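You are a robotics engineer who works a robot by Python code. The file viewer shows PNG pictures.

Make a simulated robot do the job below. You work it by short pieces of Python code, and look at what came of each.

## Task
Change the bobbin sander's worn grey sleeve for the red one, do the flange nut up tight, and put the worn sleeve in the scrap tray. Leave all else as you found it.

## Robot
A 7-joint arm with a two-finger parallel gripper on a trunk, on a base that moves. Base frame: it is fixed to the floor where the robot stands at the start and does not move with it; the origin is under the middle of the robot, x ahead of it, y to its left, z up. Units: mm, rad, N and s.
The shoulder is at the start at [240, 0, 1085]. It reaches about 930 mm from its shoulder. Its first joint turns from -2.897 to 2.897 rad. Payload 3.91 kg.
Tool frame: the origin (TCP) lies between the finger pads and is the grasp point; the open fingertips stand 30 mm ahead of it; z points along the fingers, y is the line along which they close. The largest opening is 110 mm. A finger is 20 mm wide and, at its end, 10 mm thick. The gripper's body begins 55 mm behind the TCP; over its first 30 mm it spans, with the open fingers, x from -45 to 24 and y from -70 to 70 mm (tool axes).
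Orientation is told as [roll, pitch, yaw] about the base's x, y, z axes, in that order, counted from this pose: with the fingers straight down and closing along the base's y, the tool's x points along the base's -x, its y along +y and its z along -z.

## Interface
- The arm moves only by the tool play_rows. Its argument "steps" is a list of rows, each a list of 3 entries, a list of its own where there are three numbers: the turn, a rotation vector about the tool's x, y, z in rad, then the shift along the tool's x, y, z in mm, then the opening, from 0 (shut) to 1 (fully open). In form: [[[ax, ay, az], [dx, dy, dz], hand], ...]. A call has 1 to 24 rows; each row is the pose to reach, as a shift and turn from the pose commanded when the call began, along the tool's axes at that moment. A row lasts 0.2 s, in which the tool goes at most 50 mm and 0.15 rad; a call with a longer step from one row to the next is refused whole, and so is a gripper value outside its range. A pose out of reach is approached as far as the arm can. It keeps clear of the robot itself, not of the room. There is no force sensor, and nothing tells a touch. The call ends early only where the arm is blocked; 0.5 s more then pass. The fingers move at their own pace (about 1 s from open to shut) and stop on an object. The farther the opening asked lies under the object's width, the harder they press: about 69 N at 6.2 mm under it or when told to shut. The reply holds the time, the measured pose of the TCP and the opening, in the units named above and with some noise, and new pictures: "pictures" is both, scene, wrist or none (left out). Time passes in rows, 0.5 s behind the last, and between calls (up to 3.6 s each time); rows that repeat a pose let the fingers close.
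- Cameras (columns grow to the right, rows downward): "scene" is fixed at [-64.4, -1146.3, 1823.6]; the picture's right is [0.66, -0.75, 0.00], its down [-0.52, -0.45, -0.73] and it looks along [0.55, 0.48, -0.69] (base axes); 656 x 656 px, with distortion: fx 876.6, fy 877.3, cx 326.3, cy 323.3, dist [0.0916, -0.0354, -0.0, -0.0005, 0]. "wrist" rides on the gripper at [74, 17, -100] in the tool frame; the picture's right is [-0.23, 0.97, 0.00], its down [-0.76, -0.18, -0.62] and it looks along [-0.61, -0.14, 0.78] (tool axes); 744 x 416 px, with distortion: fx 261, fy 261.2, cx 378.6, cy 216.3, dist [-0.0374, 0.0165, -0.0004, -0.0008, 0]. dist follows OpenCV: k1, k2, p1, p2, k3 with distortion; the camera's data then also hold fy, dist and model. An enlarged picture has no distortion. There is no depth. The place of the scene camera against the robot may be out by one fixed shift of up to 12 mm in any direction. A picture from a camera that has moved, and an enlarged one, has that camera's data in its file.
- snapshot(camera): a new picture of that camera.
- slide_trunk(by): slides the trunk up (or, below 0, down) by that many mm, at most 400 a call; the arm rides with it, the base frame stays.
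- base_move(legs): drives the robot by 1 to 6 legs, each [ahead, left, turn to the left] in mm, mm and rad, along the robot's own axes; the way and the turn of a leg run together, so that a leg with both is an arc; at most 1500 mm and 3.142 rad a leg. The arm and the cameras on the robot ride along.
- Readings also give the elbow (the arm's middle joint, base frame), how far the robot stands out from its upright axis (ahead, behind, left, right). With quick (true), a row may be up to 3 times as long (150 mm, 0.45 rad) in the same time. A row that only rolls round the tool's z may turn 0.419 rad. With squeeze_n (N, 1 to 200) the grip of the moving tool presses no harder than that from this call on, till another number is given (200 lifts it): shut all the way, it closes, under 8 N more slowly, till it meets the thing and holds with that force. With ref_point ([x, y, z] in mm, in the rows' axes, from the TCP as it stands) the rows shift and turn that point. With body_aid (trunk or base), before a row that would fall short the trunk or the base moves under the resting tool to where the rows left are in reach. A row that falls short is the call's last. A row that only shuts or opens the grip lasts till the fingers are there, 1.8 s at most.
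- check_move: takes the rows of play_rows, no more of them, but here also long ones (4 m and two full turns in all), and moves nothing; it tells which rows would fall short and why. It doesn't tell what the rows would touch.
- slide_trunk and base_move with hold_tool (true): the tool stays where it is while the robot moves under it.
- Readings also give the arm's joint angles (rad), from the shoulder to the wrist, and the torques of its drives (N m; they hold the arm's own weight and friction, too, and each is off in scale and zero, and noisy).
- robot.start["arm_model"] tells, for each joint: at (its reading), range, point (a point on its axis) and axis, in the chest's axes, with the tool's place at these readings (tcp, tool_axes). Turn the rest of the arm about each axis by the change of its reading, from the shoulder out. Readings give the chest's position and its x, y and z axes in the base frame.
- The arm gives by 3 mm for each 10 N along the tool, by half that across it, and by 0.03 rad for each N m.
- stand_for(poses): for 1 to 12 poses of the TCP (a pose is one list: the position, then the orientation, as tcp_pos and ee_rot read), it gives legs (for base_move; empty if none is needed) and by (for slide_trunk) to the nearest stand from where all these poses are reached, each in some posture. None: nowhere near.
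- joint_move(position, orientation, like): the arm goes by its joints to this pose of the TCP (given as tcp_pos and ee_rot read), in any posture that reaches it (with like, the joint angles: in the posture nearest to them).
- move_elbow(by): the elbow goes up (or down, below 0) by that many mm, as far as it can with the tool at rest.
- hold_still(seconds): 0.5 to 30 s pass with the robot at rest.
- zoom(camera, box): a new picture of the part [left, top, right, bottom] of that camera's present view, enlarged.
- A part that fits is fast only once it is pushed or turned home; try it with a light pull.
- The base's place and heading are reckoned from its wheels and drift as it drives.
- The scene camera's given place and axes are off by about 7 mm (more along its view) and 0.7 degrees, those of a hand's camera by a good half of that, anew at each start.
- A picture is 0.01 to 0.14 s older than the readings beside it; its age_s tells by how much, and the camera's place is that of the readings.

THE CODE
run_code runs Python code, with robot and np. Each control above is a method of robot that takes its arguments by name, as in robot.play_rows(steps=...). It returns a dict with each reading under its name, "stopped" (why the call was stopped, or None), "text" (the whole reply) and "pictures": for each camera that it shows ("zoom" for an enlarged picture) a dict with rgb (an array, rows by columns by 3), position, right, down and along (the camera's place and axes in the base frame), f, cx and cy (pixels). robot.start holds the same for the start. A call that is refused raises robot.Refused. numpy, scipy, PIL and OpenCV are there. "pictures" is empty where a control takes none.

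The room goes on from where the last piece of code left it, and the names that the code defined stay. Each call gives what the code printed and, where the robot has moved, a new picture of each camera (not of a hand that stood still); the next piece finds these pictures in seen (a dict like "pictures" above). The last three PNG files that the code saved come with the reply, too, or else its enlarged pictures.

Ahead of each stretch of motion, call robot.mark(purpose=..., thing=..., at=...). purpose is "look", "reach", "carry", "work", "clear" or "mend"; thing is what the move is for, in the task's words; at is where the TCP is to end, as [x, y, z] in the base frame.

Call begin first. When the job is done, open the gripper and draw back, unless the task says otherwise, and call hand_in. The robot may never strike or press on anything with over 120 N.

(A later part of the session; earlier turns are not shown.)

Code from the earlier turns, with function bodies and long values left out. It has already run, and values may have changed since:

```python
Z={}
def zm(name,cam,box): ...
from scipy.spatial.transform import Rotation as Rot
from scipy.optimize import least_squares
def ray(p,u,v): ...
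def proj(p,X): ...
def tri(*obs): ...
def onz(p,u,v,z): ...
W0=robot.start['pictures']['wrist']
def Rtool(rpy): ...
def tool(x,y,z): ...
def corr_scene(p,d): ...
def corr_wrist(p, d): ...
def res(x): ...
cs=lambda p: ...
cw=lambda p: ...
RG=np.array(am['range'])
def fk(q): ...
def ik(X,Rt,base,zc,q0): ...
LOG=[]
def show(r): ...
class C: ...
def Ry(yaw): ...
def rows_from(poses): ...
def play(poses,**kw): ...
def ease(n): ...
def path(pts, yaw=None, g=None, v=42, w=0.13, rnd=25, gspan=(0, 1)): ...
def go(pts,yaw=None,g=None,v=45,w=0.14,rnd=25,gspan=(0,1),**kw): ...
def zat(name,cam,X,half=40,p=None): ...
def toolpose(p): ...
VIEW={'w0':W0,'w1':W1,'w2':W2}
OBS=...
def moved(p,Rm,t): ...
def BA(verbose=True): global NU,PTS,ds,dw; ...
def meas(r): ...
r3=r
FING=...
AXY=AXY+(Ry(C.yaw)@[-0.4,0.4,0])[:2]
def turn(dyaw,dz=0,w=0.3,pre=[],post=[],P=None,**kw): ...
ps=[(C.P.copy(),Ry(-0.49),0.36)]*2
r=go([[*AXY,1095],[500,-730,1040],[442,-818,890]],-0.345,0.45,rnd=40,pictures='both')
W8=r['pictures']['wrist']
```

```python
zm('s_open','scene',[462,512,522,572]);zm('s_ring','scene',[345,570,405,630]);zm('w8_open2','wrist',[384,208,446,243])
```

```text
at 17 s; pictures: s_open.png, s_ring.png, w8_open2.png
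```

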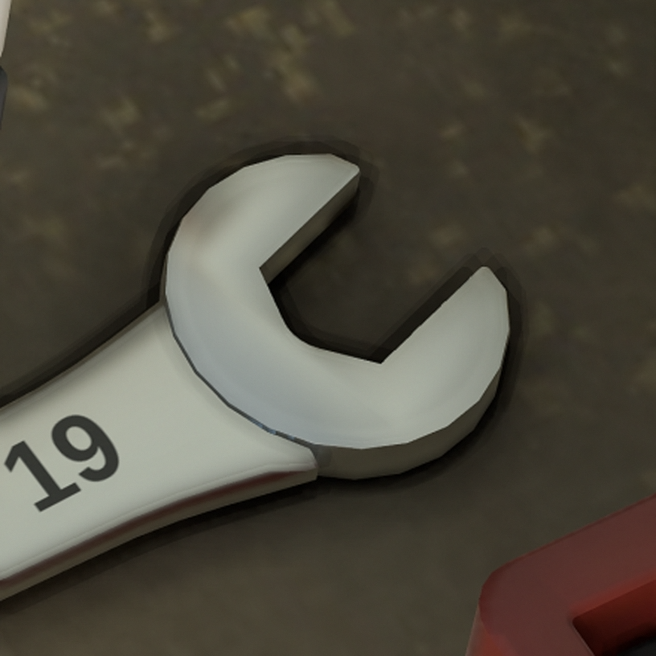

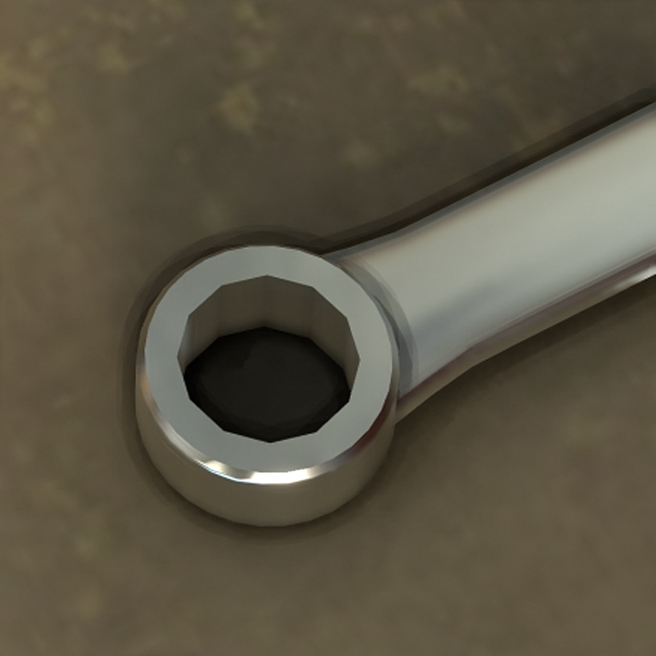

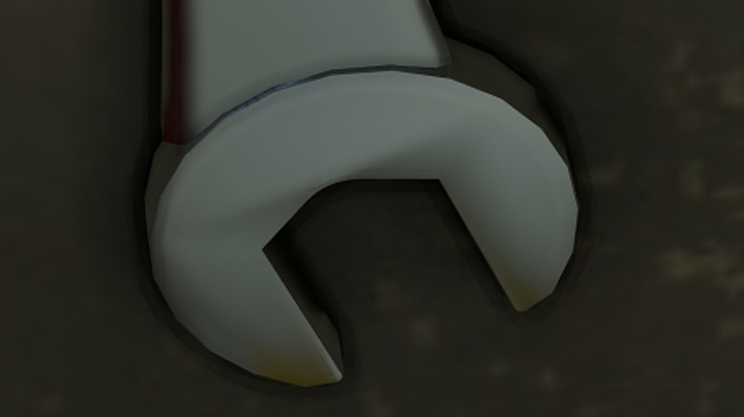

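```python
VIEW['w8']=W8
OBS['jLt']=[('s',Z['s_open'],358,170),('w8',Z['w8_open2'],521,310)]
OBS['jLb']=[('s',Z['s_open'],260,268),('w8',Z['w8_open2'],440,180)]
OBS['jRb']=[('s',Z['s_open'],382,363),('w8',Z['w8_open2'],262,249)]
OBS['jRt']=[('s',Z['s_open'],484,266),('w8',Z['w8_open2'],342,379)]
OBS['ring']=[('s',Z['s_ring'],269,359),('w0',W0,148,101),('w1',Z['w1_a'],165,198),('w8',Z['w8_ring'],384.5,215)]
import io,contextlib
def quietBA(keys):
    b=io.StringIO()
    with contextlib.redirect_stdout(b):BA()
    L=b.getvalue().split('\n');print(L[0])
    for l in L:
        if l.split(' ')[0] in keys:print(l)
    return b.getvalue()
o=quietBA(['stud','hexA','hexAb','red','ring','jLt','jLb','jRb','jRt','tc2','tray'])
print(o.split('\n')[1:6])
J={k:PTS[k] for k in('jLt','jLb','jRb','jRt')}
dL=J['jLt']-J['jLb'];dR=J['jRt']-J['jRb'];print('jaw dirs',np.degrees(np.arctan2(dL[1],dL[0])),np.degrees(np.arctan2(dR[1],dR[0])),np.linalg.norm(dL),'gap',np.linalg.norm(J['jLb']-J['jRb']),np.linalg.norm(J['jLt']-J['jRt']))
def height(p,top,uv):
    zs=np.linspace(0,25,251);e=[np.linalg.norm(proj(p,top-[0,0,z])[0]-uv) for z in zs];return zs[np.argmin(e)],min(e)
p=cs(Z['s_ring']);top=onz(p,268,276,PTS['ring'][2]);print('ring h',height(p,top,[268,326]),'hole',np.linalg.norm(onz(p,178,358,top[2])-onz(p,360,360,top[2])))
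p=cs(Z['s_open']);top=onz(p,365,448,J['jRb'][2]);print('jaw h',height(p,top,[358,479]));print('throat',onz(p,298,338,J['jRb'][2]))
p=cw(Z['w8_mid']);p=moved(p,*NU['w8'])
for a,b in[((331,130),(378,122)),((352,240),(395,232)),((366,320),(410,312))]:
    A,Bb=onz(p,*a,746),onz(p,*b,746);print('handle',(A+Bb)/2,np.linalg.norm(A-Bb))
P8,R8=toolpose(W8);Rm,t=NU['w8'];P8=Rm@P8+t;R8=Rm@R8;print(P8,C.P)
```

```text
ds [  0.002   0.016   0.001 -12.556   0.716  -3.639] dw [ 0.002 -0.004  0.001 -4.83   0.732  4.72 ] [0.003 0.003 0.002 0.424 0.443 0.814] g [ 0.844 -0.33 ] d0 [-1.688  2.794  0.001] cost 17.916520368048428 209
stud [ 673.987 -410.52  1021.232] [0.645 1.228 0.838]
hexA [ 663.94  -406.514 1017.946] [0.605 1.221 0.814]
hexAb [ 663.929 -406.473 1008.403] [0.615 1.225 0.849]
red [ 459.353 -642.582  850.202] [1.011 1.069 1.522]
ring [ 384.989 -797.246  752.005] [0.967 0.865 2.002]
tray [ 635.708 -916.658  784.339] [2.268 1.439 2.782]
tc2 [ 313.934 -828.288  737.72 ] [1.642 2.188 3.09 ]
jLt [ 591.105 -855.61   746.756] [1.809 0.987 2.078]
jLb [ 570.509 -854.387  747.071] [1.734 0.974 2.101]
jRb [ 568.902 -873.881  747.042] [1.667 1.029 2.003]
jRt [ 589.376 -875.799  747.101] [1.737 1.039 1.979]
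['[[-0.    -0.     0.    -0.009  0.015  0.203]', ' [ 0.     0.     0.    -0.078  0.125 -0.064]', ' [-0.     0.    -0.    -0.097 -1.892 -0.308]', ' [ 0.    -0.     0.     0.171  1.097  0.016]', ' [-0.    -0.     0.     0.046 -0.096  0.146]]']
jaw dirs -3.39943625558625 -5.351074900359427 20.634716936689216 gap 19.560260741150206 20.265268484413767
ring h (np.float64(12.0), np.float64(2.1663392566997994)) hole 21.810574449800527
jaw h (np.float64(7.2), np.float64(0.17361927585769277))
throat [ 565.113 -863.795  747.042]
handle [ 438.972 -815.804  746.   ] 17.232501946409542
handle [ 479.779 -831.847  746.   ] 17.620920557404705
handle [ 516.093 -845.81   746.   ] 19.670315947468676
[ 438.7   -821.343  889.077] [ 442. -818.  890.]
at 17 s; pictures: none, as the robot has not moved
```

```python
RING=PTS['ring'].copy();JAW=np.array([576.1,-864.6,747.0]);hd=(JAW-RING)[:2];print(np.linalg.norm(hd));hd/=np.linalg.norm(hd)
SPYAW=float(np.arctan2(hd[1],hd[0]));G=np.r_[RING[:2]+77*hd,769.7]
OFF8=C.P-P8;GC=G+OFF8;print(G,GC,SPYAW)
robot.mark(purpose='reach',thing='spanner',at=[float(a) for a in G])
r=go([[GC[0],GC[1],815],GC],SPYAW,0.33,v=30,pictures='both');r9=r;W9=r['pictures']['wrist'];print(meas(r))
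zat('w9','wrist',[*G[:2],745],110);zat('s9','scene',[*G[:2],750],45)
```

```text
202.6332192633855
[ 457.61 -822.84  769.7 ] [ 460.91  -819.497  770.623] -0.3388429394579472
t 19.3 tcp [461.6, -821.0, 770.2] rot [0.0, 0.0, -0.342] w 40.8 stop None
  q [-0.202, 1.641, 1.918, 1.981, 1.648, 1.225, 1.297] tau [-0.86, 14.58, -6.7, 1.14, 0.22, -0.43, 0.01] elbow [628.5, -525.1, 1097.0] chest [188.1, -380.0, 1085.9]
  cmd [ 460.91  -819.497  770.623] d [ 0.69  -1.503 -0.423] drot [ 0.     0.    -0.003]
(array([[ 461.6  , -821.   ,  770.2  ],
       [ 459.911, -821.369,  769.696],
       [ 462.279, -821.872,  770.757]]), array([[ 0.   ,  0.   , -0.342],
       [-0.   , -0.002, -0.342],
       [-0.   , -0.001, -0.344]]))
at 19 s; pictures: scene, wrist, w9.png, s9.png
```

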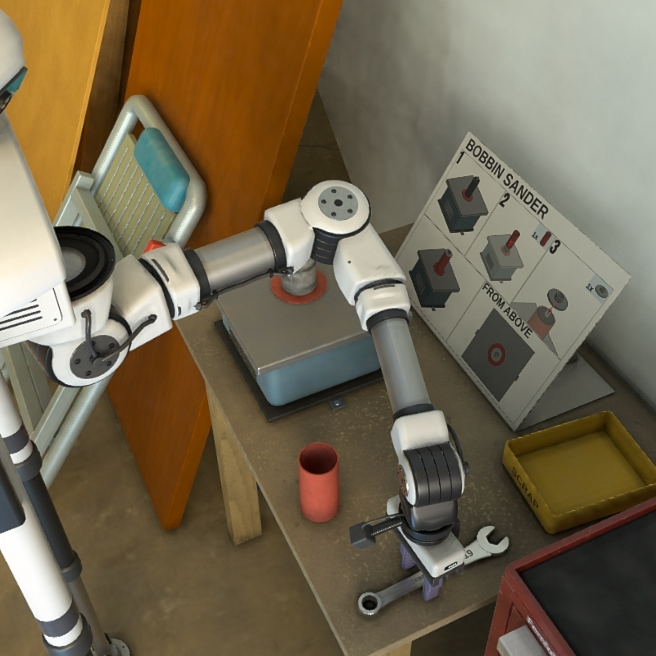

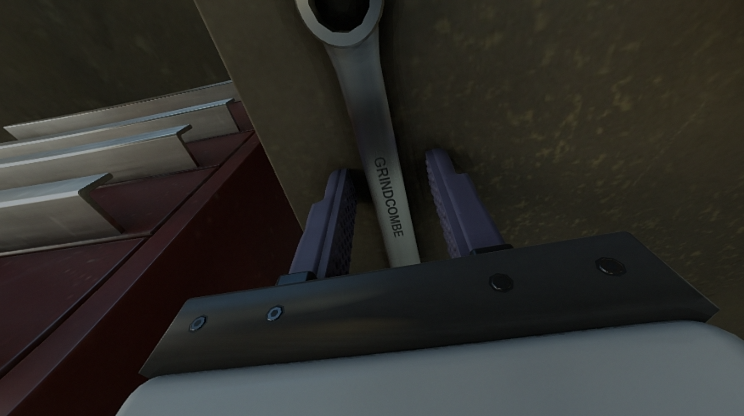

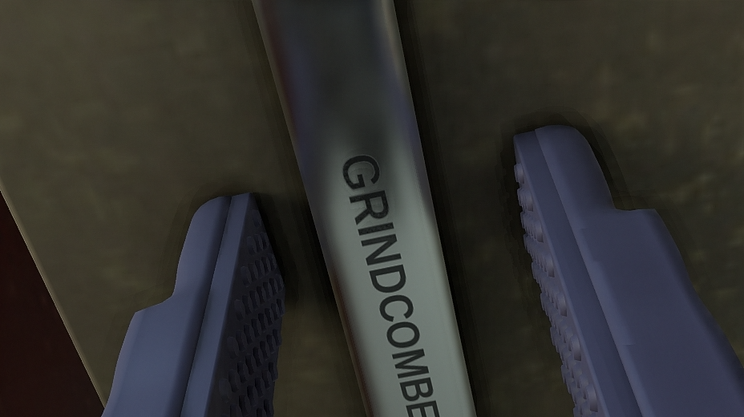

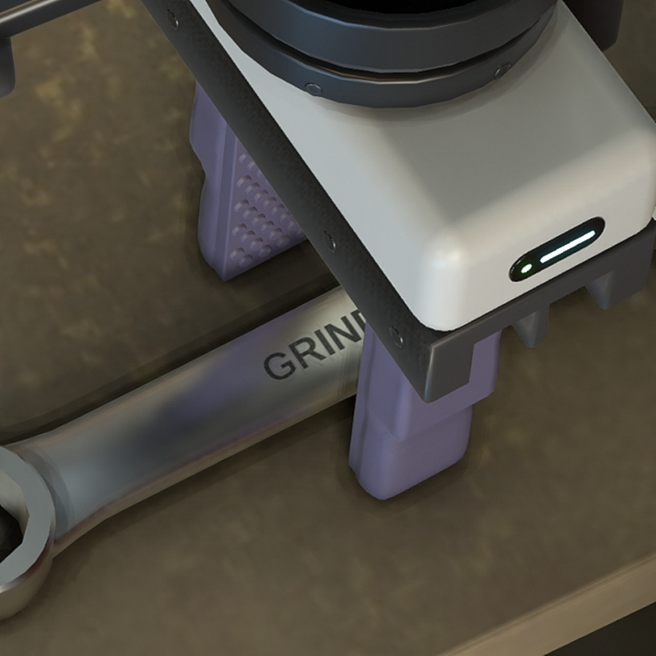

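```python
VIEW['w9']=W9
OBS['G']=[('s',Z['s9'],284,366),('w9',Z['w9'],361,172),('w8',Z['w8_mid'],356,153.5)]
OBS['I']=[('s',Z['s9'],324,343),('w9',Z['w9'],375,227)]
FING+=[('s',Z['s9'],'w9',1,10,40.5,222,281),('w9',Z['w9'],'w9',-1,10,40.5,254,193),('w9',Z['w9'],'w9',1,10,40.5,513,135)]
o=quietBA(['stud','hexAb','ring','jLb','jRb','G','I'])
def tp(v):
    P,R=toolpose(VIEW[v]);Rm,t=NU[v];return Rm@P+t,Rm@R
P9,R9=tp('w9');print(P9)
for k in('G','I','ring','jLt','jLb','jRb','jRt'):print(k,R9.T@(PTS[k]-P9))
```

```text
ds [  0.001   0.014   0.002 -12.708   1.384  -5.252] dw [ 0.    -0.002  0.002 -5.135  0.485  4.864] [0.002 0.002 0.002 0.396 0.406 0.777] g [ 0.792 -0.332] d0 [-2.313  1.847  0.002] cost 20.892416732615356 231
stud [ 674.016 -410.471 1021.532] [0.646 1.214 0.829]
hexAb [ 663.994 -406.434 1008.696] [0.613 1.21  0.838]
ring [ 386.269 -797.1    751.948] [1.185 0.657 1.707]
jLb [ 571.578 -854.077  747.648] [1.602 0.715 1.745]
jRb [ 569.997 -873.548  747.597] [1.563 0.748 1.666]
G [ 448.865 -820.157  747.198] [1.313 0.646 1.942]
I [ 457.744 -823.256  747.862] [1.358 0.677 1.781]
[ 461.265 -822.012  770.577]
G [12.313 -2.429 23.371]
I [ 2.908 -2.348 22.714]
ring [79.015 -1.866 18.579]
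jLt [-134.417   12.89    23.275]
jLb [-114.647    7.079   22.999]
jRb [-119.734  -11.782   23.062]
jRt [-139.626   -6.666   22.966]
at 19 s; pictures: none, as the robot has not moved
```

```python
Pg=C.P+C.R@[0,-2.0,0.3]
r=play([(Pg,C.R,0.2),(Pg,C.R,0.0)],pictures='both');r10=r;GRIPC=C.P.copy();GRIPYAW=C.yaw
zat('w10','wrist',[*RING[:2]+25*hd,750],120);zm('s_open2','scene',[462,512,522,572])
def ik2(X,Rt,q0,ez,r=None):
    r=r or LOG[-1];Rb=np.array(r['chest axes']).T;ch=np.array(r['chest position'])
    Xc=Rb.T@(np.array(X)-ch);Rc=Rb.T@Rt
    def f(q):
        p,R,pts=fk(q);return np.r_[p-Xc,200*Rot.from_matrix(R@Rc.T).as_rotvec(),0.02*(pts[3][2]+ch[2]-ez)]
    lo,hi=RG[:,0].copy(),RG[:,1].copy();lo[6],hi[6]=-9,9
    s=least_squares(f,np.clip(q0,lo+1e-3,hi-1e-3),bounds=(lo,hi))
    return s.x,round(np.linalg.norm(s.fun[:6]),1),Rb@fk(s.x)[2][3]+ch
NUT=np.array([674.0,-410.5])
for a in(-96.6,-66,-36.6,-6.6,23.4,53,83.4,143.4):
    a_=np.radians(a);X=np.r_[NUT-123.6*np.array([np.cos(a_),np.sin(a_)]),1040]
    print(a,X,*ik2(X,Ry(a_),np.array(r3['joint angles']),1190))
```

```text
t 19.8 tcp [459.0, -823.7, 770.8] rot [-0.002, -0.003, -0.347] w 18.6 stop None
  q [-0.195, 1.639, 1.916, 1.976, 1.646, 1.227, 1.3] tau [0.22, 14.22, -6.02, 1.48, 0.02, -0.56, -0.14] elbow [627.2, -526.3, 1099.6] chest [188.0, -379.9, 1086.0]
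  cmd [ 460.245 -821.384  770.323] d [-1.245 -2.316  0.477] drot [-0.003 -0.002 -0.008]
-96.6 [ 688.206 -287.719 1040.   ] [-1.753  1.839  1.319  1.967  1.224  1.691  4.152] 0.0 [ 389.807  -90.826 1189.925]
-66 [ 623.727 -297.586 1040.   ] [-1.895  1.832  1.238  2.172  1.166  1.686  3.543] 0.0 [ 341.248  -78.396 1189.907]
-36.6 [ 574.772 -336.807 1040.   ] [-1.926  1.824  1.151  2.343  1.096  1.68   2.877] 0.0 [ 329.6    -76.502 1189.904]
-6.6 [ 551.219 -396.294 1040.   ] [-1.793  1.818  1.092  2.435  1.045  1.675  2.12 ] 0.0 [ 373.696  -85.866 1189.919]
23.4 [ 560.566 -459.587 1040.   ] [-1.547  1.82   1.113  2.405  1.063  1.677  1.384] 0.0 [ 452.191 -118.825 1189.953]
53 [ 599.616 -509.211 1040.   ] [-1.336  1.827  1.192  2.269  1.13   1.682  0.803] 0.0 [ 512.309 -162.488 1189.987]
83.4 [ 659.794 -533.281 1040.   ] [-1.208  1.835  1.28   2.074  1.197  1.688  0.353] 0.0 [ 543.886 -195.074 1190.009]
143.4 [ 773.228 -484.193 1040.   ] [-1.177  1.847  1.397  1.724  1.269  1.695 -0.356] 0.0 [ 551.22  -204.005 1190.014]
at 20 s; pictures: scene, wrist, w10.png, s_open2.png
```

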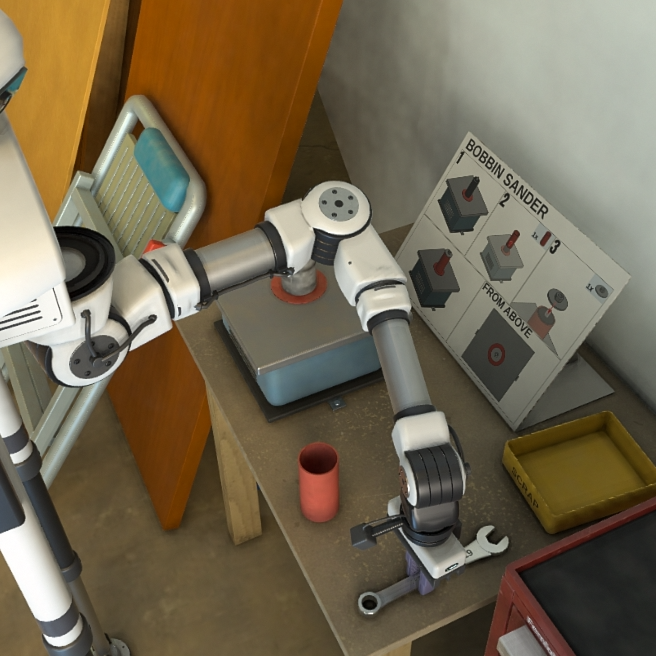

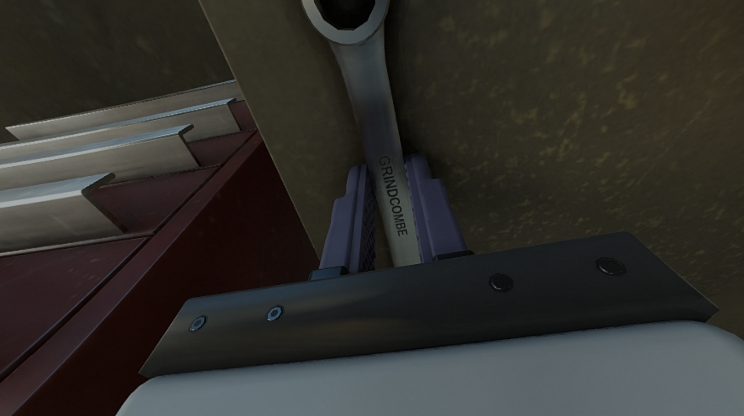

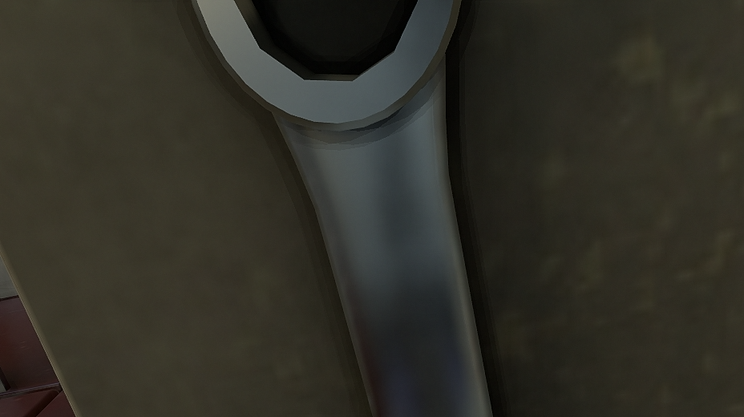

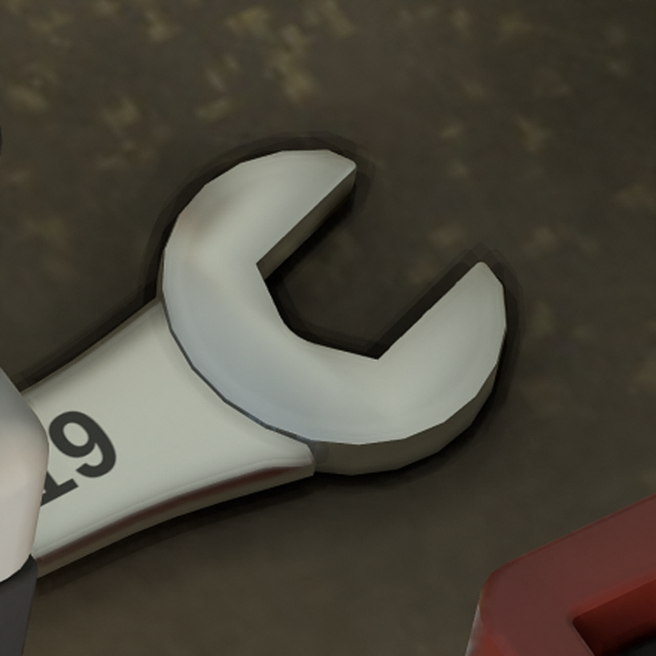

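```python
W10=r10['pictures']['wrist']
JT=np.array([-123.2,0.0,30.3])   # jaw seat, underside, in tool axes
HEXA=np.radians(-21.6);JOFF=np.radians(15.0)
OFFN=np.array([1.3,1.5,0.5])
def sp_pose(hexa,back,z,JT=JT):
    yaw=hexa-JOFF;J=np.r_[NUT-back*np.array([np.cos(hexa),np.sin(hexa)]),z]
    return J-Ry(yaw)@JT+OFFN,yaw
Pp,yw=sp_pose(HEXA,28,1020);print(Pp,yw)
robot.mark(purpose='carry',thing='spanner',at=[float(a) for a in sp_pose(HEXA,0,1009)[0]])
pts=[[C.P[0],C.P[1],900],[530,-640,1060],[Pp[0],Pp[1]-20,1085],Pp]
ps,y=path(pts,yw,v=46,rnd=50);print(len(ps),robot.check_move(steps=rows_from(ps))['text'])
```

```text
[ 550.359 -325.238 1050.8  ] -0.6387905062299246
20 every row is in reach
at 20 s; pictures: scene, wrist
```

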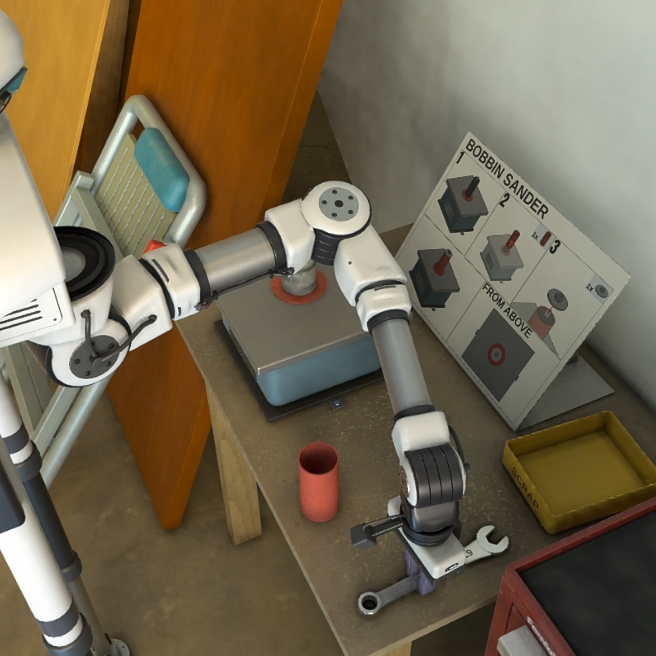

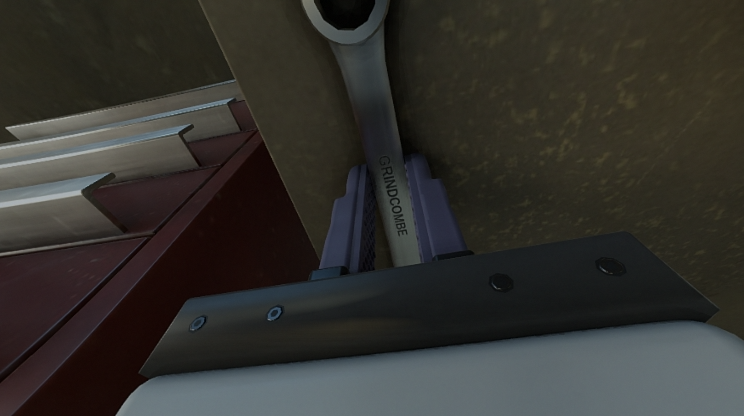

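```python
r=play(ps,pictures='both');C.yaw=y;r11=r;print(meas(r))
zm('w11','wrist',[250,0,490,134]);zm('s11','scene',[250,180,330,260])
```

```text
t 24.3 tcp [549.3, -325.8, 1049.5] rot [0.001, -0.006, -0.639] w 0.2 stop None
  q [-1.962, 1.717, 1.052, 2.391, 1.084, 1.796, 2.848] tau [-0.9, 12.27, -5.63, -1.69, 0.03, -0.11, -0.07] elbow [314.9, -68.6, 1155.2] chest [188.3, -380.2, 1086.2]
  cmd [ 550.359 -325.238 1050.8  ] d [-1.059 -0.562 -1.3  ] drot [-0.003 -0.005 -0.   ]
(array([[ 549.3  , -325.8  , 1049.5  ],
       [ 548.938, -326.849, 1049.192],
       [ 549.245, -328.591, 1049.904]]), array([[ 0.001, -0.006, -0.639],
       [ 0.001, -0.005, -0.637],
       [ 0.002, -0.006, -0.64 ]]))
at 24 s; pictures: scene, wrist, w11.png, s11.png
```

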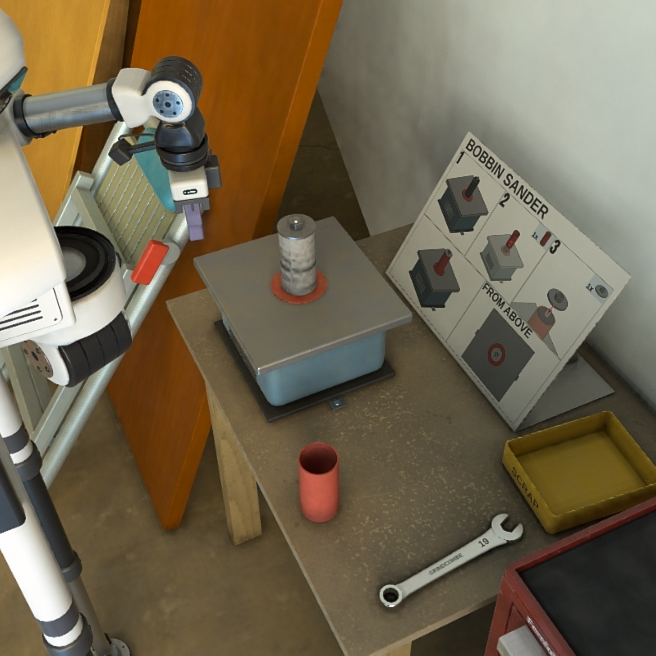

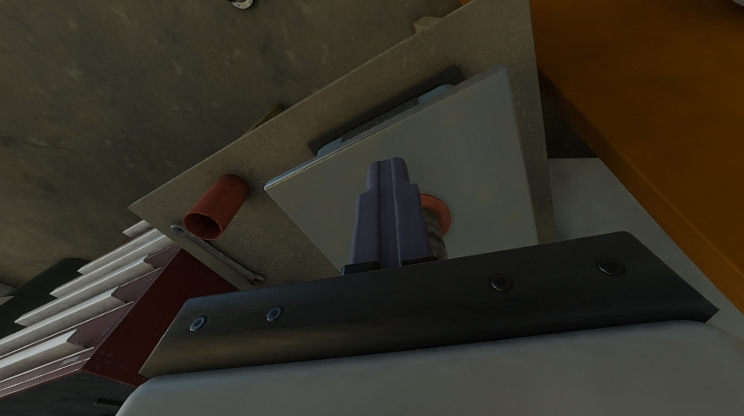

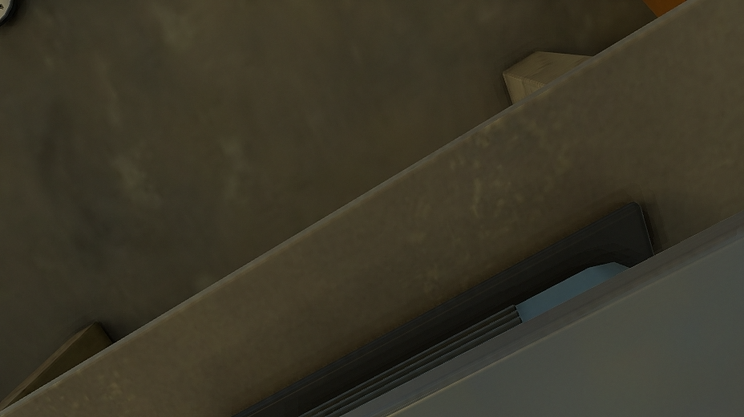

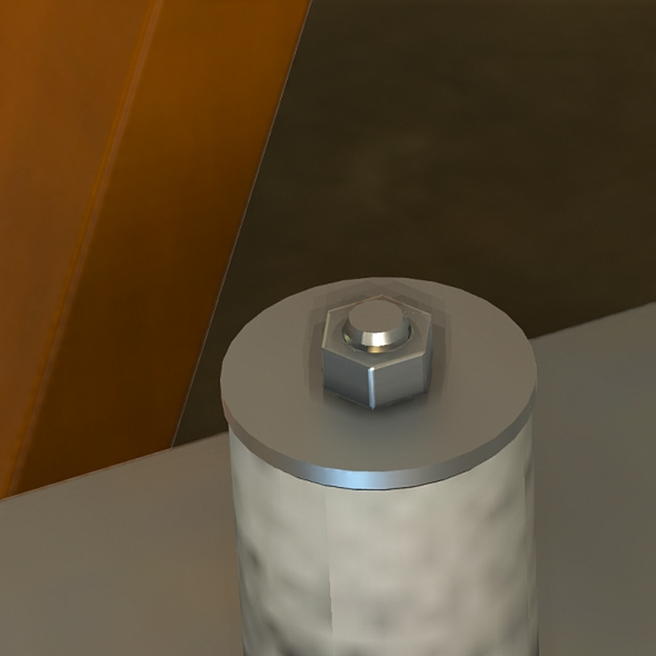

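```python
zm('s_open3','scene',[476,500,536,560]);zm('s_ring3','scene',[365,562,425,622]);zm('s_mid3','scene',[415,535,475,595])
```

```text
at 24 s; pictures: s_open3.png, s_ring3.png, s_mid3.png
```

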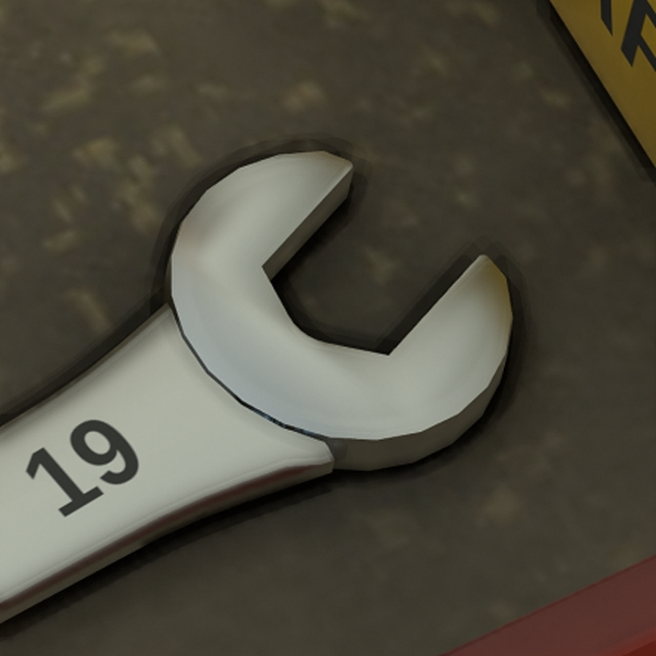

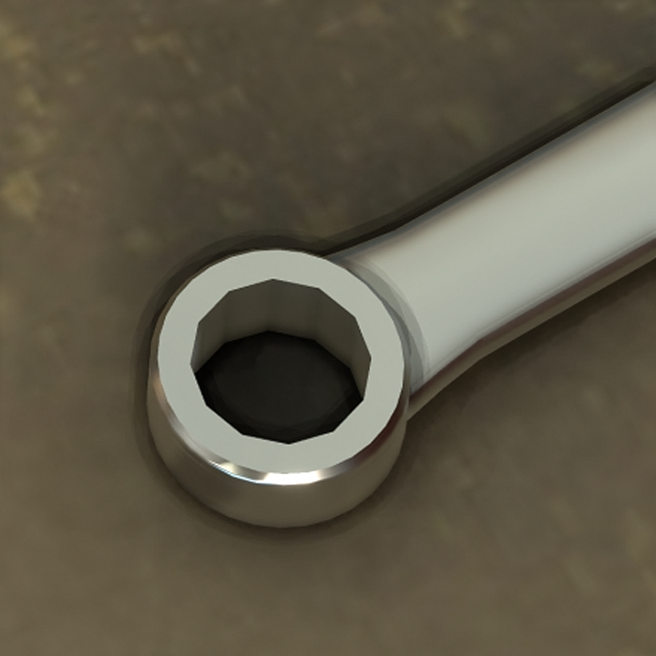

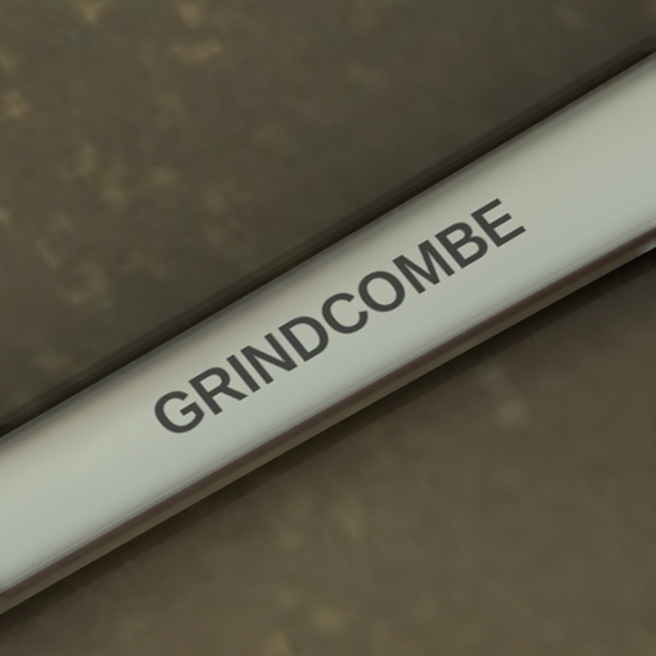

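```python
RING0=PTS['ring'].copy();JB0=(PTS['jLb']+PTS['jRb'])/2
def shift(pn,uvn,po,uvo,z):return onz(cs(pn),*uvn,z)-onz(cs(po),*uvo,z)
RING=RING0+shift(Z['s_ring3'],(281,361),Z['s_ring'],(269,359),752)
JB=JB0+(shift(Z['s_open3'],(262,267),Z['s_open'],(260,268),747.6)+shift(Z['s_open3'],(388,354),Z['s_open'],(382,363),747.6))/2
a0=np.arctan2(*(JB0-RING0)[[1,0]]);a1=np.arctan2(*(JB-RING)[[1,0]]);print(RING0,RING,JB,np.degrees([a0,a1]),np.linalg.norm((JB-RING)[:2]),np.linalg.norm((JB0-RING0)[:2]))
yw=SPYAW+(a1-a0);hd=np.array([np.cos(yw),np.sin(yw)])
G=np.r_[RING[:2]+92*hd,768.5];GC=G+[0.5,1.6,0];print(G,yw)
robot.mark(purpose='mend',thing='spanner',at=[float(a) for a in G])
r=go([[545,-380,1075],[520,-680,1030],[GC[0],GC[1],880],[GC[0],GC[1],785]],yw,0.3,v=46,rnd=50,gspan=(0,0.5),pictures='both');r12=r;print(meas(r))
zat('w12','wrist',[*G[:2],745],110);zat('s12','scene',[*G[:2],750],45)
```

```text
[ 386.269 -797.1    751.948] [ 413.065 -811.014  751.948] [ 600.785 -867.708  747.623] [-19.877 -16.805] 196.09445964278285 196.20861285973515
[ 501.348 -836.9    768.5  ] -0.2852256020588803
t 28.6 tcp [499.6, -836.4, 782.9] rot [0.004, -0.002, -0.29] w 32.8 stop None
  q [-0.225, 1.634, 1.869, 1.885, 1.606, 1.272, 1.37] tau [-0.99, 15.96, -7.71, 1.03, 0.03, -0.28, 0.02] elbow [629.9, -515.7, 1097.4] chest [188.1, -379.7, 1084.3]
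  cmd [ 501.848 -835.3    785.   ] d [-2.248 -1.1   -2.1  ] drot [ 0.003 -0.003 -0.005]
(array([[ 499.6  , -836.4  ,  782.9  ],
       [ 498.304, -836.221,  783.288],
       [ 499.683, -836.461,  784.409]]), array([[ 0.004, -0.002, -0.29 ],
       [ 0.004, -0.004, -0.291],
       [ 0.003, -0.001, -0.29 ]]))
at 29 s; pictures: scene, wrist, w12.png, s12.png
```

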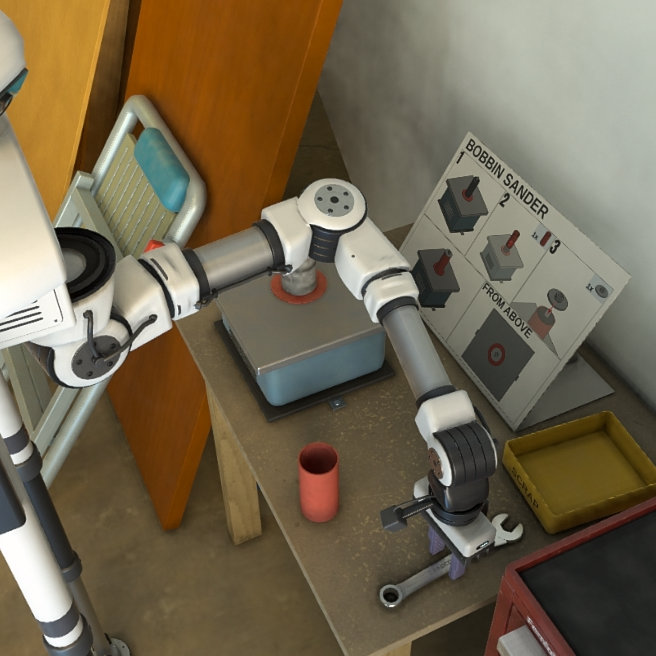

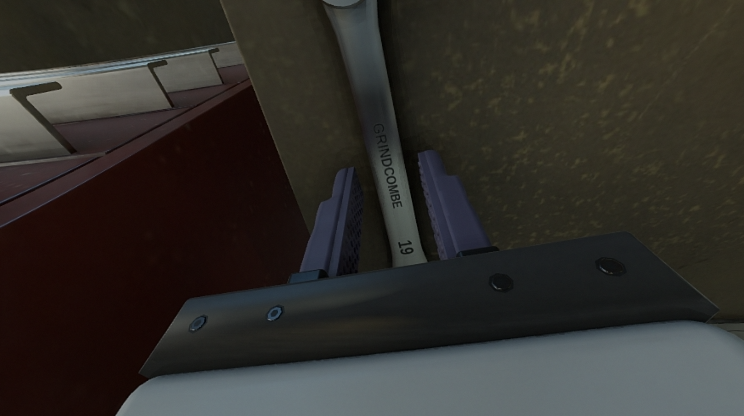

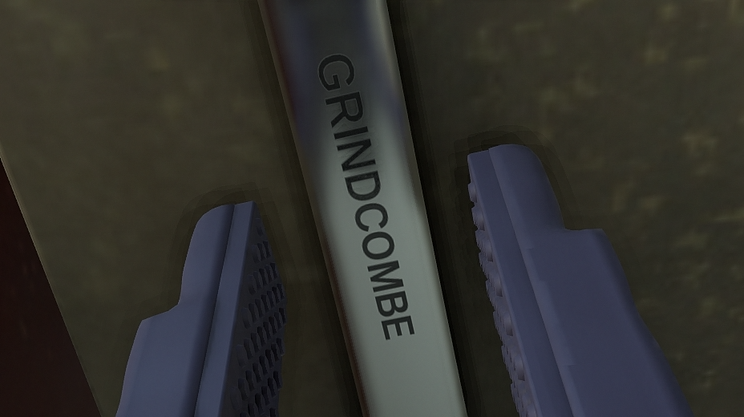

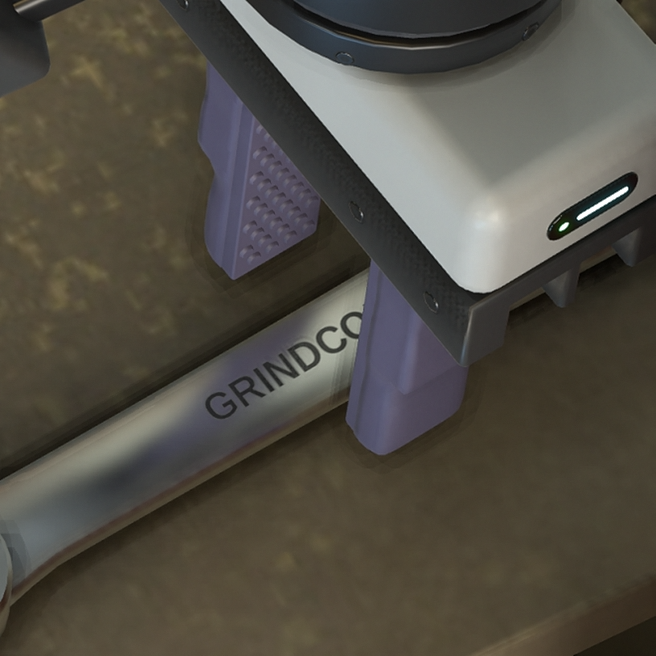

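```python
VIEW['w12']=r12['pictures']['wrist']
OBS['G2']=[('s',Z['s12'],221,406),('w12',Z['w12'],336,72)]
OBS['I2']=[('s',Z['s12'],262,381),('w12',Z['w12'],350,131)]
OBS['C2']=[('s',Z['s12'],329,340),('w12',Z['w12'],372,216)]
FING+=[('s',Z['s12'],'w12',1,10,33,233,280),('s',Z['s12'],'w12',1,-10,33,318,231),('w12',Z['w12'],'w12',-1,10,33,253,201),('w12',Z['w12'],'w12',1,10,33,467,154)]
o=quietBA(['stud','hexAb','G','I','G2','I2','C2','ring','jLb'])
P12,R12=tp('w12');print(P12)
for k in('G2','I2','C2'):print(k,R12.T@(PTS[k]-P12))
p=moved(cw(Z['w12']),*NU['w12']);zz=PTS['I2'][2]-2.5
for a,b in[((276,60),(398,40)),((312,210),(420,195)),((358,400),(463,385))]:
    A,Bb=onz(p,*a,zz),onz(p,*b,zz);print('handle',R12.T@(A-P12),R12.T@(Bb-P12))
```

```text
ds [  0.002   0.014   0.002 -11.889   1.405  -6.224] dw [ 0.001 -0.002  0.002 -5.17   0.627  4.715] [0.002 0.002 0.002 0.364 0.36  0.729] g [ 0.838 -0.313] d0 [-1.962  1.917  0.002] cost 22.331522571549822 257
stud [ 673.903 -410.381 1021.578] [0.635 1.233 0.8  ]
hexAb [ 663.869 -406.336 1008.76 ] [0.6   1.229 0.811]
ring [ 385.997 -796.673  752.603] [0.852 0.622 1.655]
jLb [ 570.874 -853.564  748.334] [1.342 0.665 1.713]
G [ 448.433 -819.721  747.997] [1.014 0.601 1.914]
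I [ 457.244 -822.79   748.699] [1.075 0.63  1.77 ]
G2 [ 475.939 -830.027  748.327] [0.88  0.725 1.965]
I2 [ 485.207 -832.782  748.57 ] [0.968 0.733 1.975]
C2 [ 500.459 -837.044  748.438] [1.101 0.746 1.934]
[ 499.752 -837.091  784.316]
G2 [24.867 -0.153 35.97 ]
I2 [15.197 -0.136 35.735]
C2 [-0.637  0.149 35.879]
handle [28.032 -8.951 38.2  ] [26.676  9.98  38.254]
handle [ 1.6   -9.926 38.218] [ 0.111  8.769 38.271]
handle [-42.618 -11.476  38.248] [-43.633   9.951  38.308]
at 29 s; pictures: none, as the robot has not moved
```

```python
Pd=C.P+[0,0,-15.3]+C.R@[0,-0.3,0]
ps,y=path([Pd],g=0.25,v=10)
r=play(ps+[(Pd,ps[-1][1],0.0)],squeeze_n=35,pictures='both');r13=r;print(meas(r))
zm('w13','wrist',[280,110,500,233]);zm('s_open4','scene',[476,500,536,560]);zm('s_ring4','scene',[365,562,425,622])
```

```text
t 31.0 tcp [499.2, -837.2, 770.4] rot [0.0, 0.0, -0.287] w 19.2 stop None
  q [-0.22, 1.613, 1.89, 1.869, 1.625, 1.253, 1.37] tau [-0.24, 14.65, -6.15, 0.99, 0.04, -0.43, -0.05] elbow [626.5, -519.2, 1088.8] chest [188.0, -379.4, 1084.3]
  cmd [ 501.764 -835.588  769.7  ] d [-2.564 -1.612  0.7  ] drot [ 0.     0.    -0.002]
(array([[ 499.2  , -837.2  ,  770.4  ],
       [ 499.225, -836.998,  769.535],
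       [ 499.018, -837.726,  770.854]]), array([[ 0.   ,  0.   , -0.287],
       [-0.001,  0.   , -0.285],
       [ 0.   ,  0.001, -0.287]]))
at 31 s; pictures: scene, wrist, w13.png, s_open4.png, s_ring4.png
```

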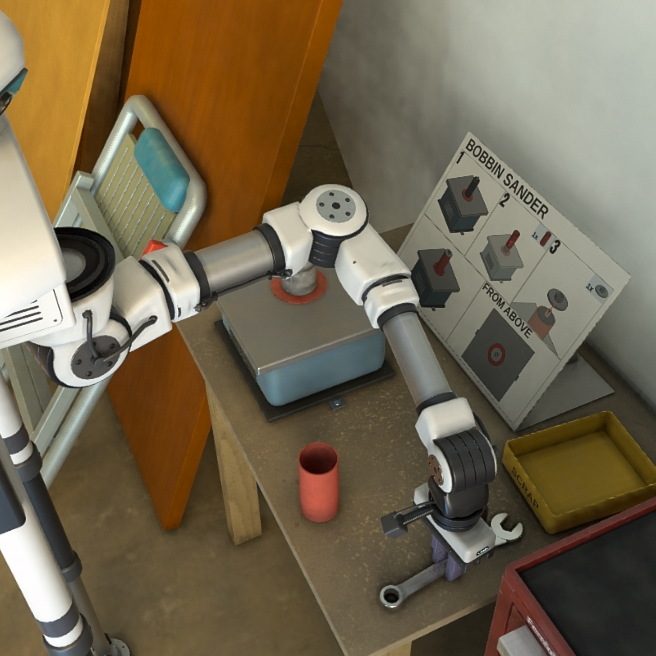

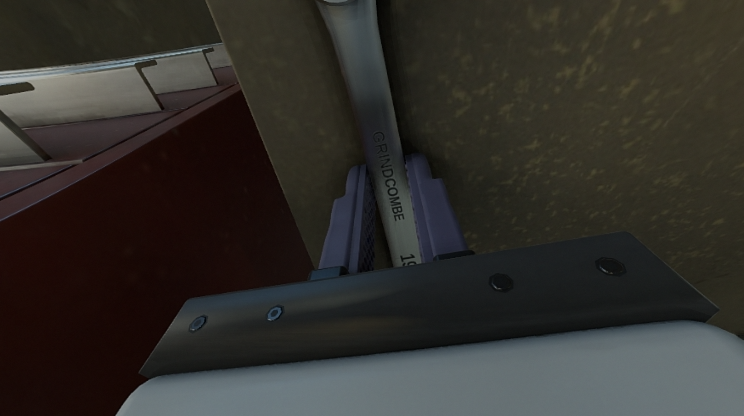

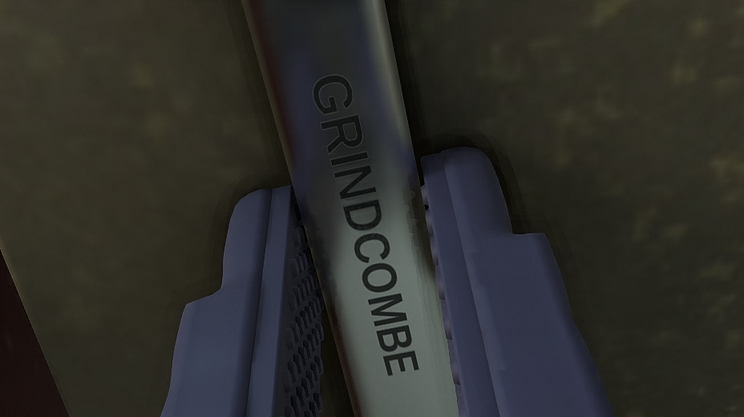

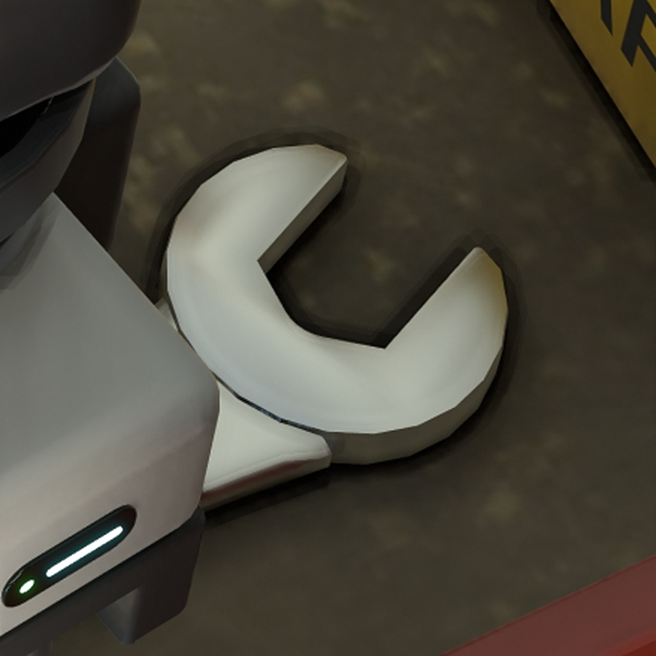

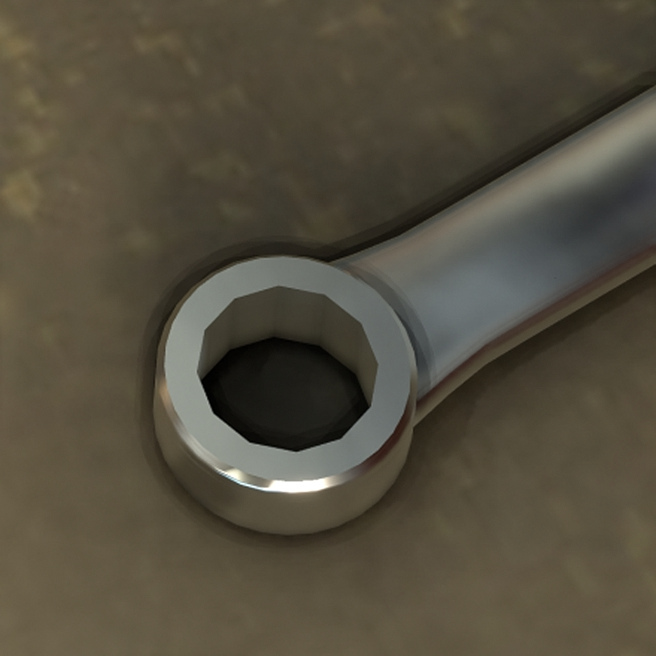

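```python
GRIPC=C.P.copy();GRIPYAW=C.yaw
r=go([C.P+[0,0,17]],v=7,pictures='both');r14=r;print(meas(r))
zm('w14','wrist',[280,110,500,233]);zm('s_open5','scene',[476,495,536,555]);zm('s_ring5','scene',[365,557,425,617])
```

```text
t 32.2 tcp [501.6, -837.7, 785.6] rot [0.0, 0.0, -0.287] w 19.2 stop None
  q [-0.227, 1.635, 1.864, 1.88, 1.599, 1.271, 1.374] tau [-0.98, 17.04, -8.6, 1.39, -0.07, -0.08, 0.02] elbow [628.8, -514.0, 1097.5] chest [188.2, -379.7, 1084.2]
  cmd [ 501.764 -835.588  786.7  ] d [-0.164 -2.112 -1.1  ] drot [ 0.     0.    -0.002]
(array([[ 501.6  , -837.7  ,  785.6  ],
       [ 499.755, -837.68 ,  785.209],
       [ 501.823, -837.888,  788.077]]), array([[ 0.   ,  0.   , -0.287],
       [-0.001,  0.   , -0.286],
       [ 0.   ,  0.002, -0.287]]))
at 32 s; pictures: scene, wrist, w14.png, s_open5.png, s_ring5.png
```

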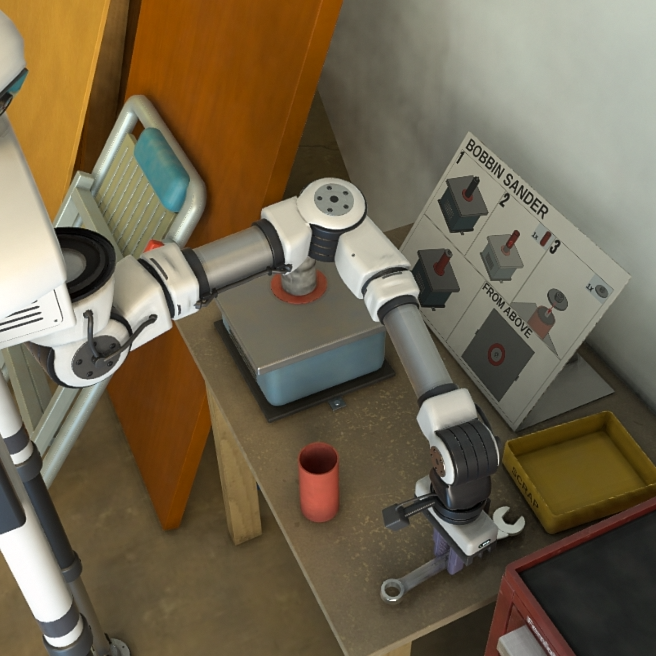

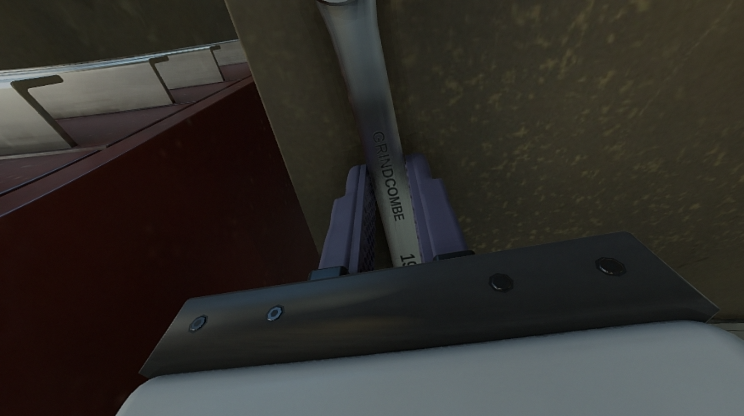

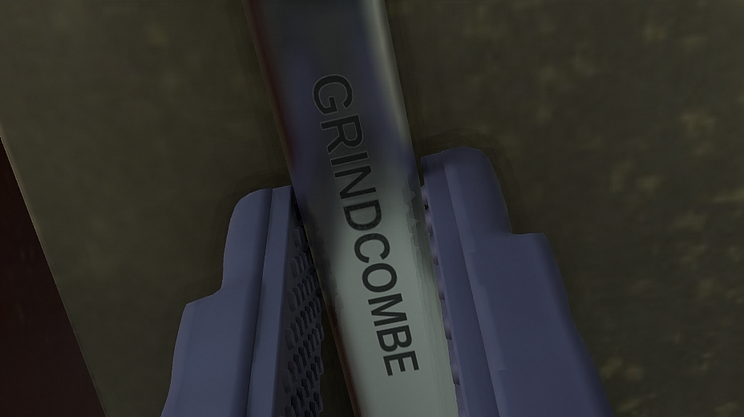

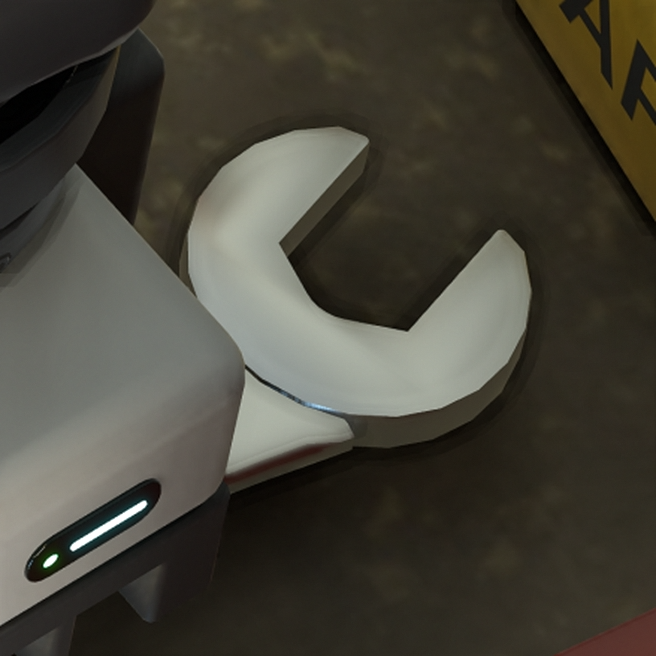

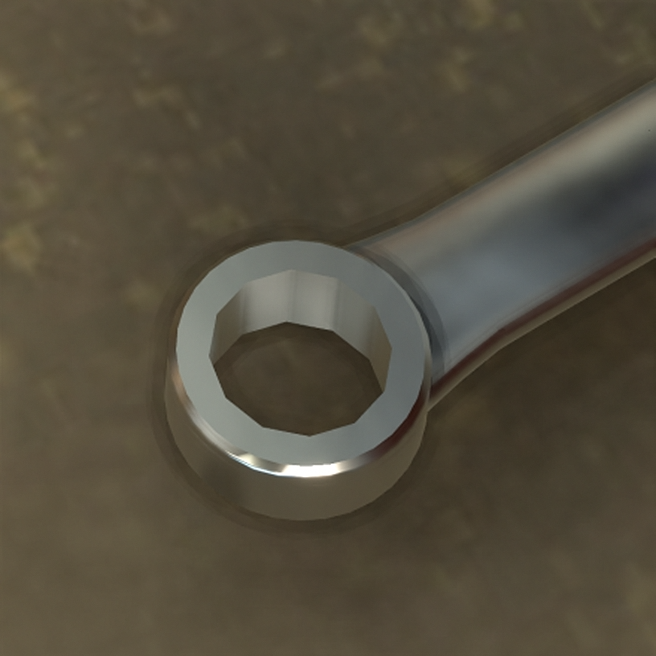

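```python
def intool(p):
    # corrected wrist picture expressed in tool axes
    P,R=toolpose(p);return moved(cw(p),R.T,-R.T@P)
pt=intool(Z['w14'])
Gt=onz(pt,333,93,22.0);Et=onz(pt,402,364,22.2);print('G',Gt,'E',Et,np.degrees(np.arctan2(*(Gt-Et)[[1,0]])))
pt=intool(Z['w12']);Gt0=onz(pt,336,72,35.9);Et0=onz(pt,398,328,36.0);print(Gt0,Et0,np.degrees(np.arctan2(*(Gt0-Et0)[[1,0]])))
robot.mark(purpose='carry',thing='spanner',at=[584,-344,1040])
r=go([C.P+[0,15,125]],v=36,pictures='both');r15=r
zm('w15','wrist',[280,110,500,233])
```

```text
G [25.945  0.138 22.   ] E [-24.35    0.688  22.2  ] -0.6264500137250208
[24.889 -0.158 35.9  ] [-25.015   0.043  36.   ] -0.2301317802594712
t 33.5 tcp [498.2, -822.3, 912.5] rot [0.0, 0.002, -0.287] w 19.2 stop None
  q [-0.309, 1.806, 1.642, 1.96, 1.377, 1.415, 1.395] tau [-0.45, 15.76, -8.38, -0.61, 0.05, -0.16, -0.01] elbow [628.0, -489.6, 1167.6] chest [188.2, -379.7, 1084.2]
  cmd [ 501.764 -820.588  911.7  ] d [-3.564 -1.712  0.8  ] drot [ 0.001  0.002 -0.002]
at 34 s; pictures: scene, wrist, w15.png
```

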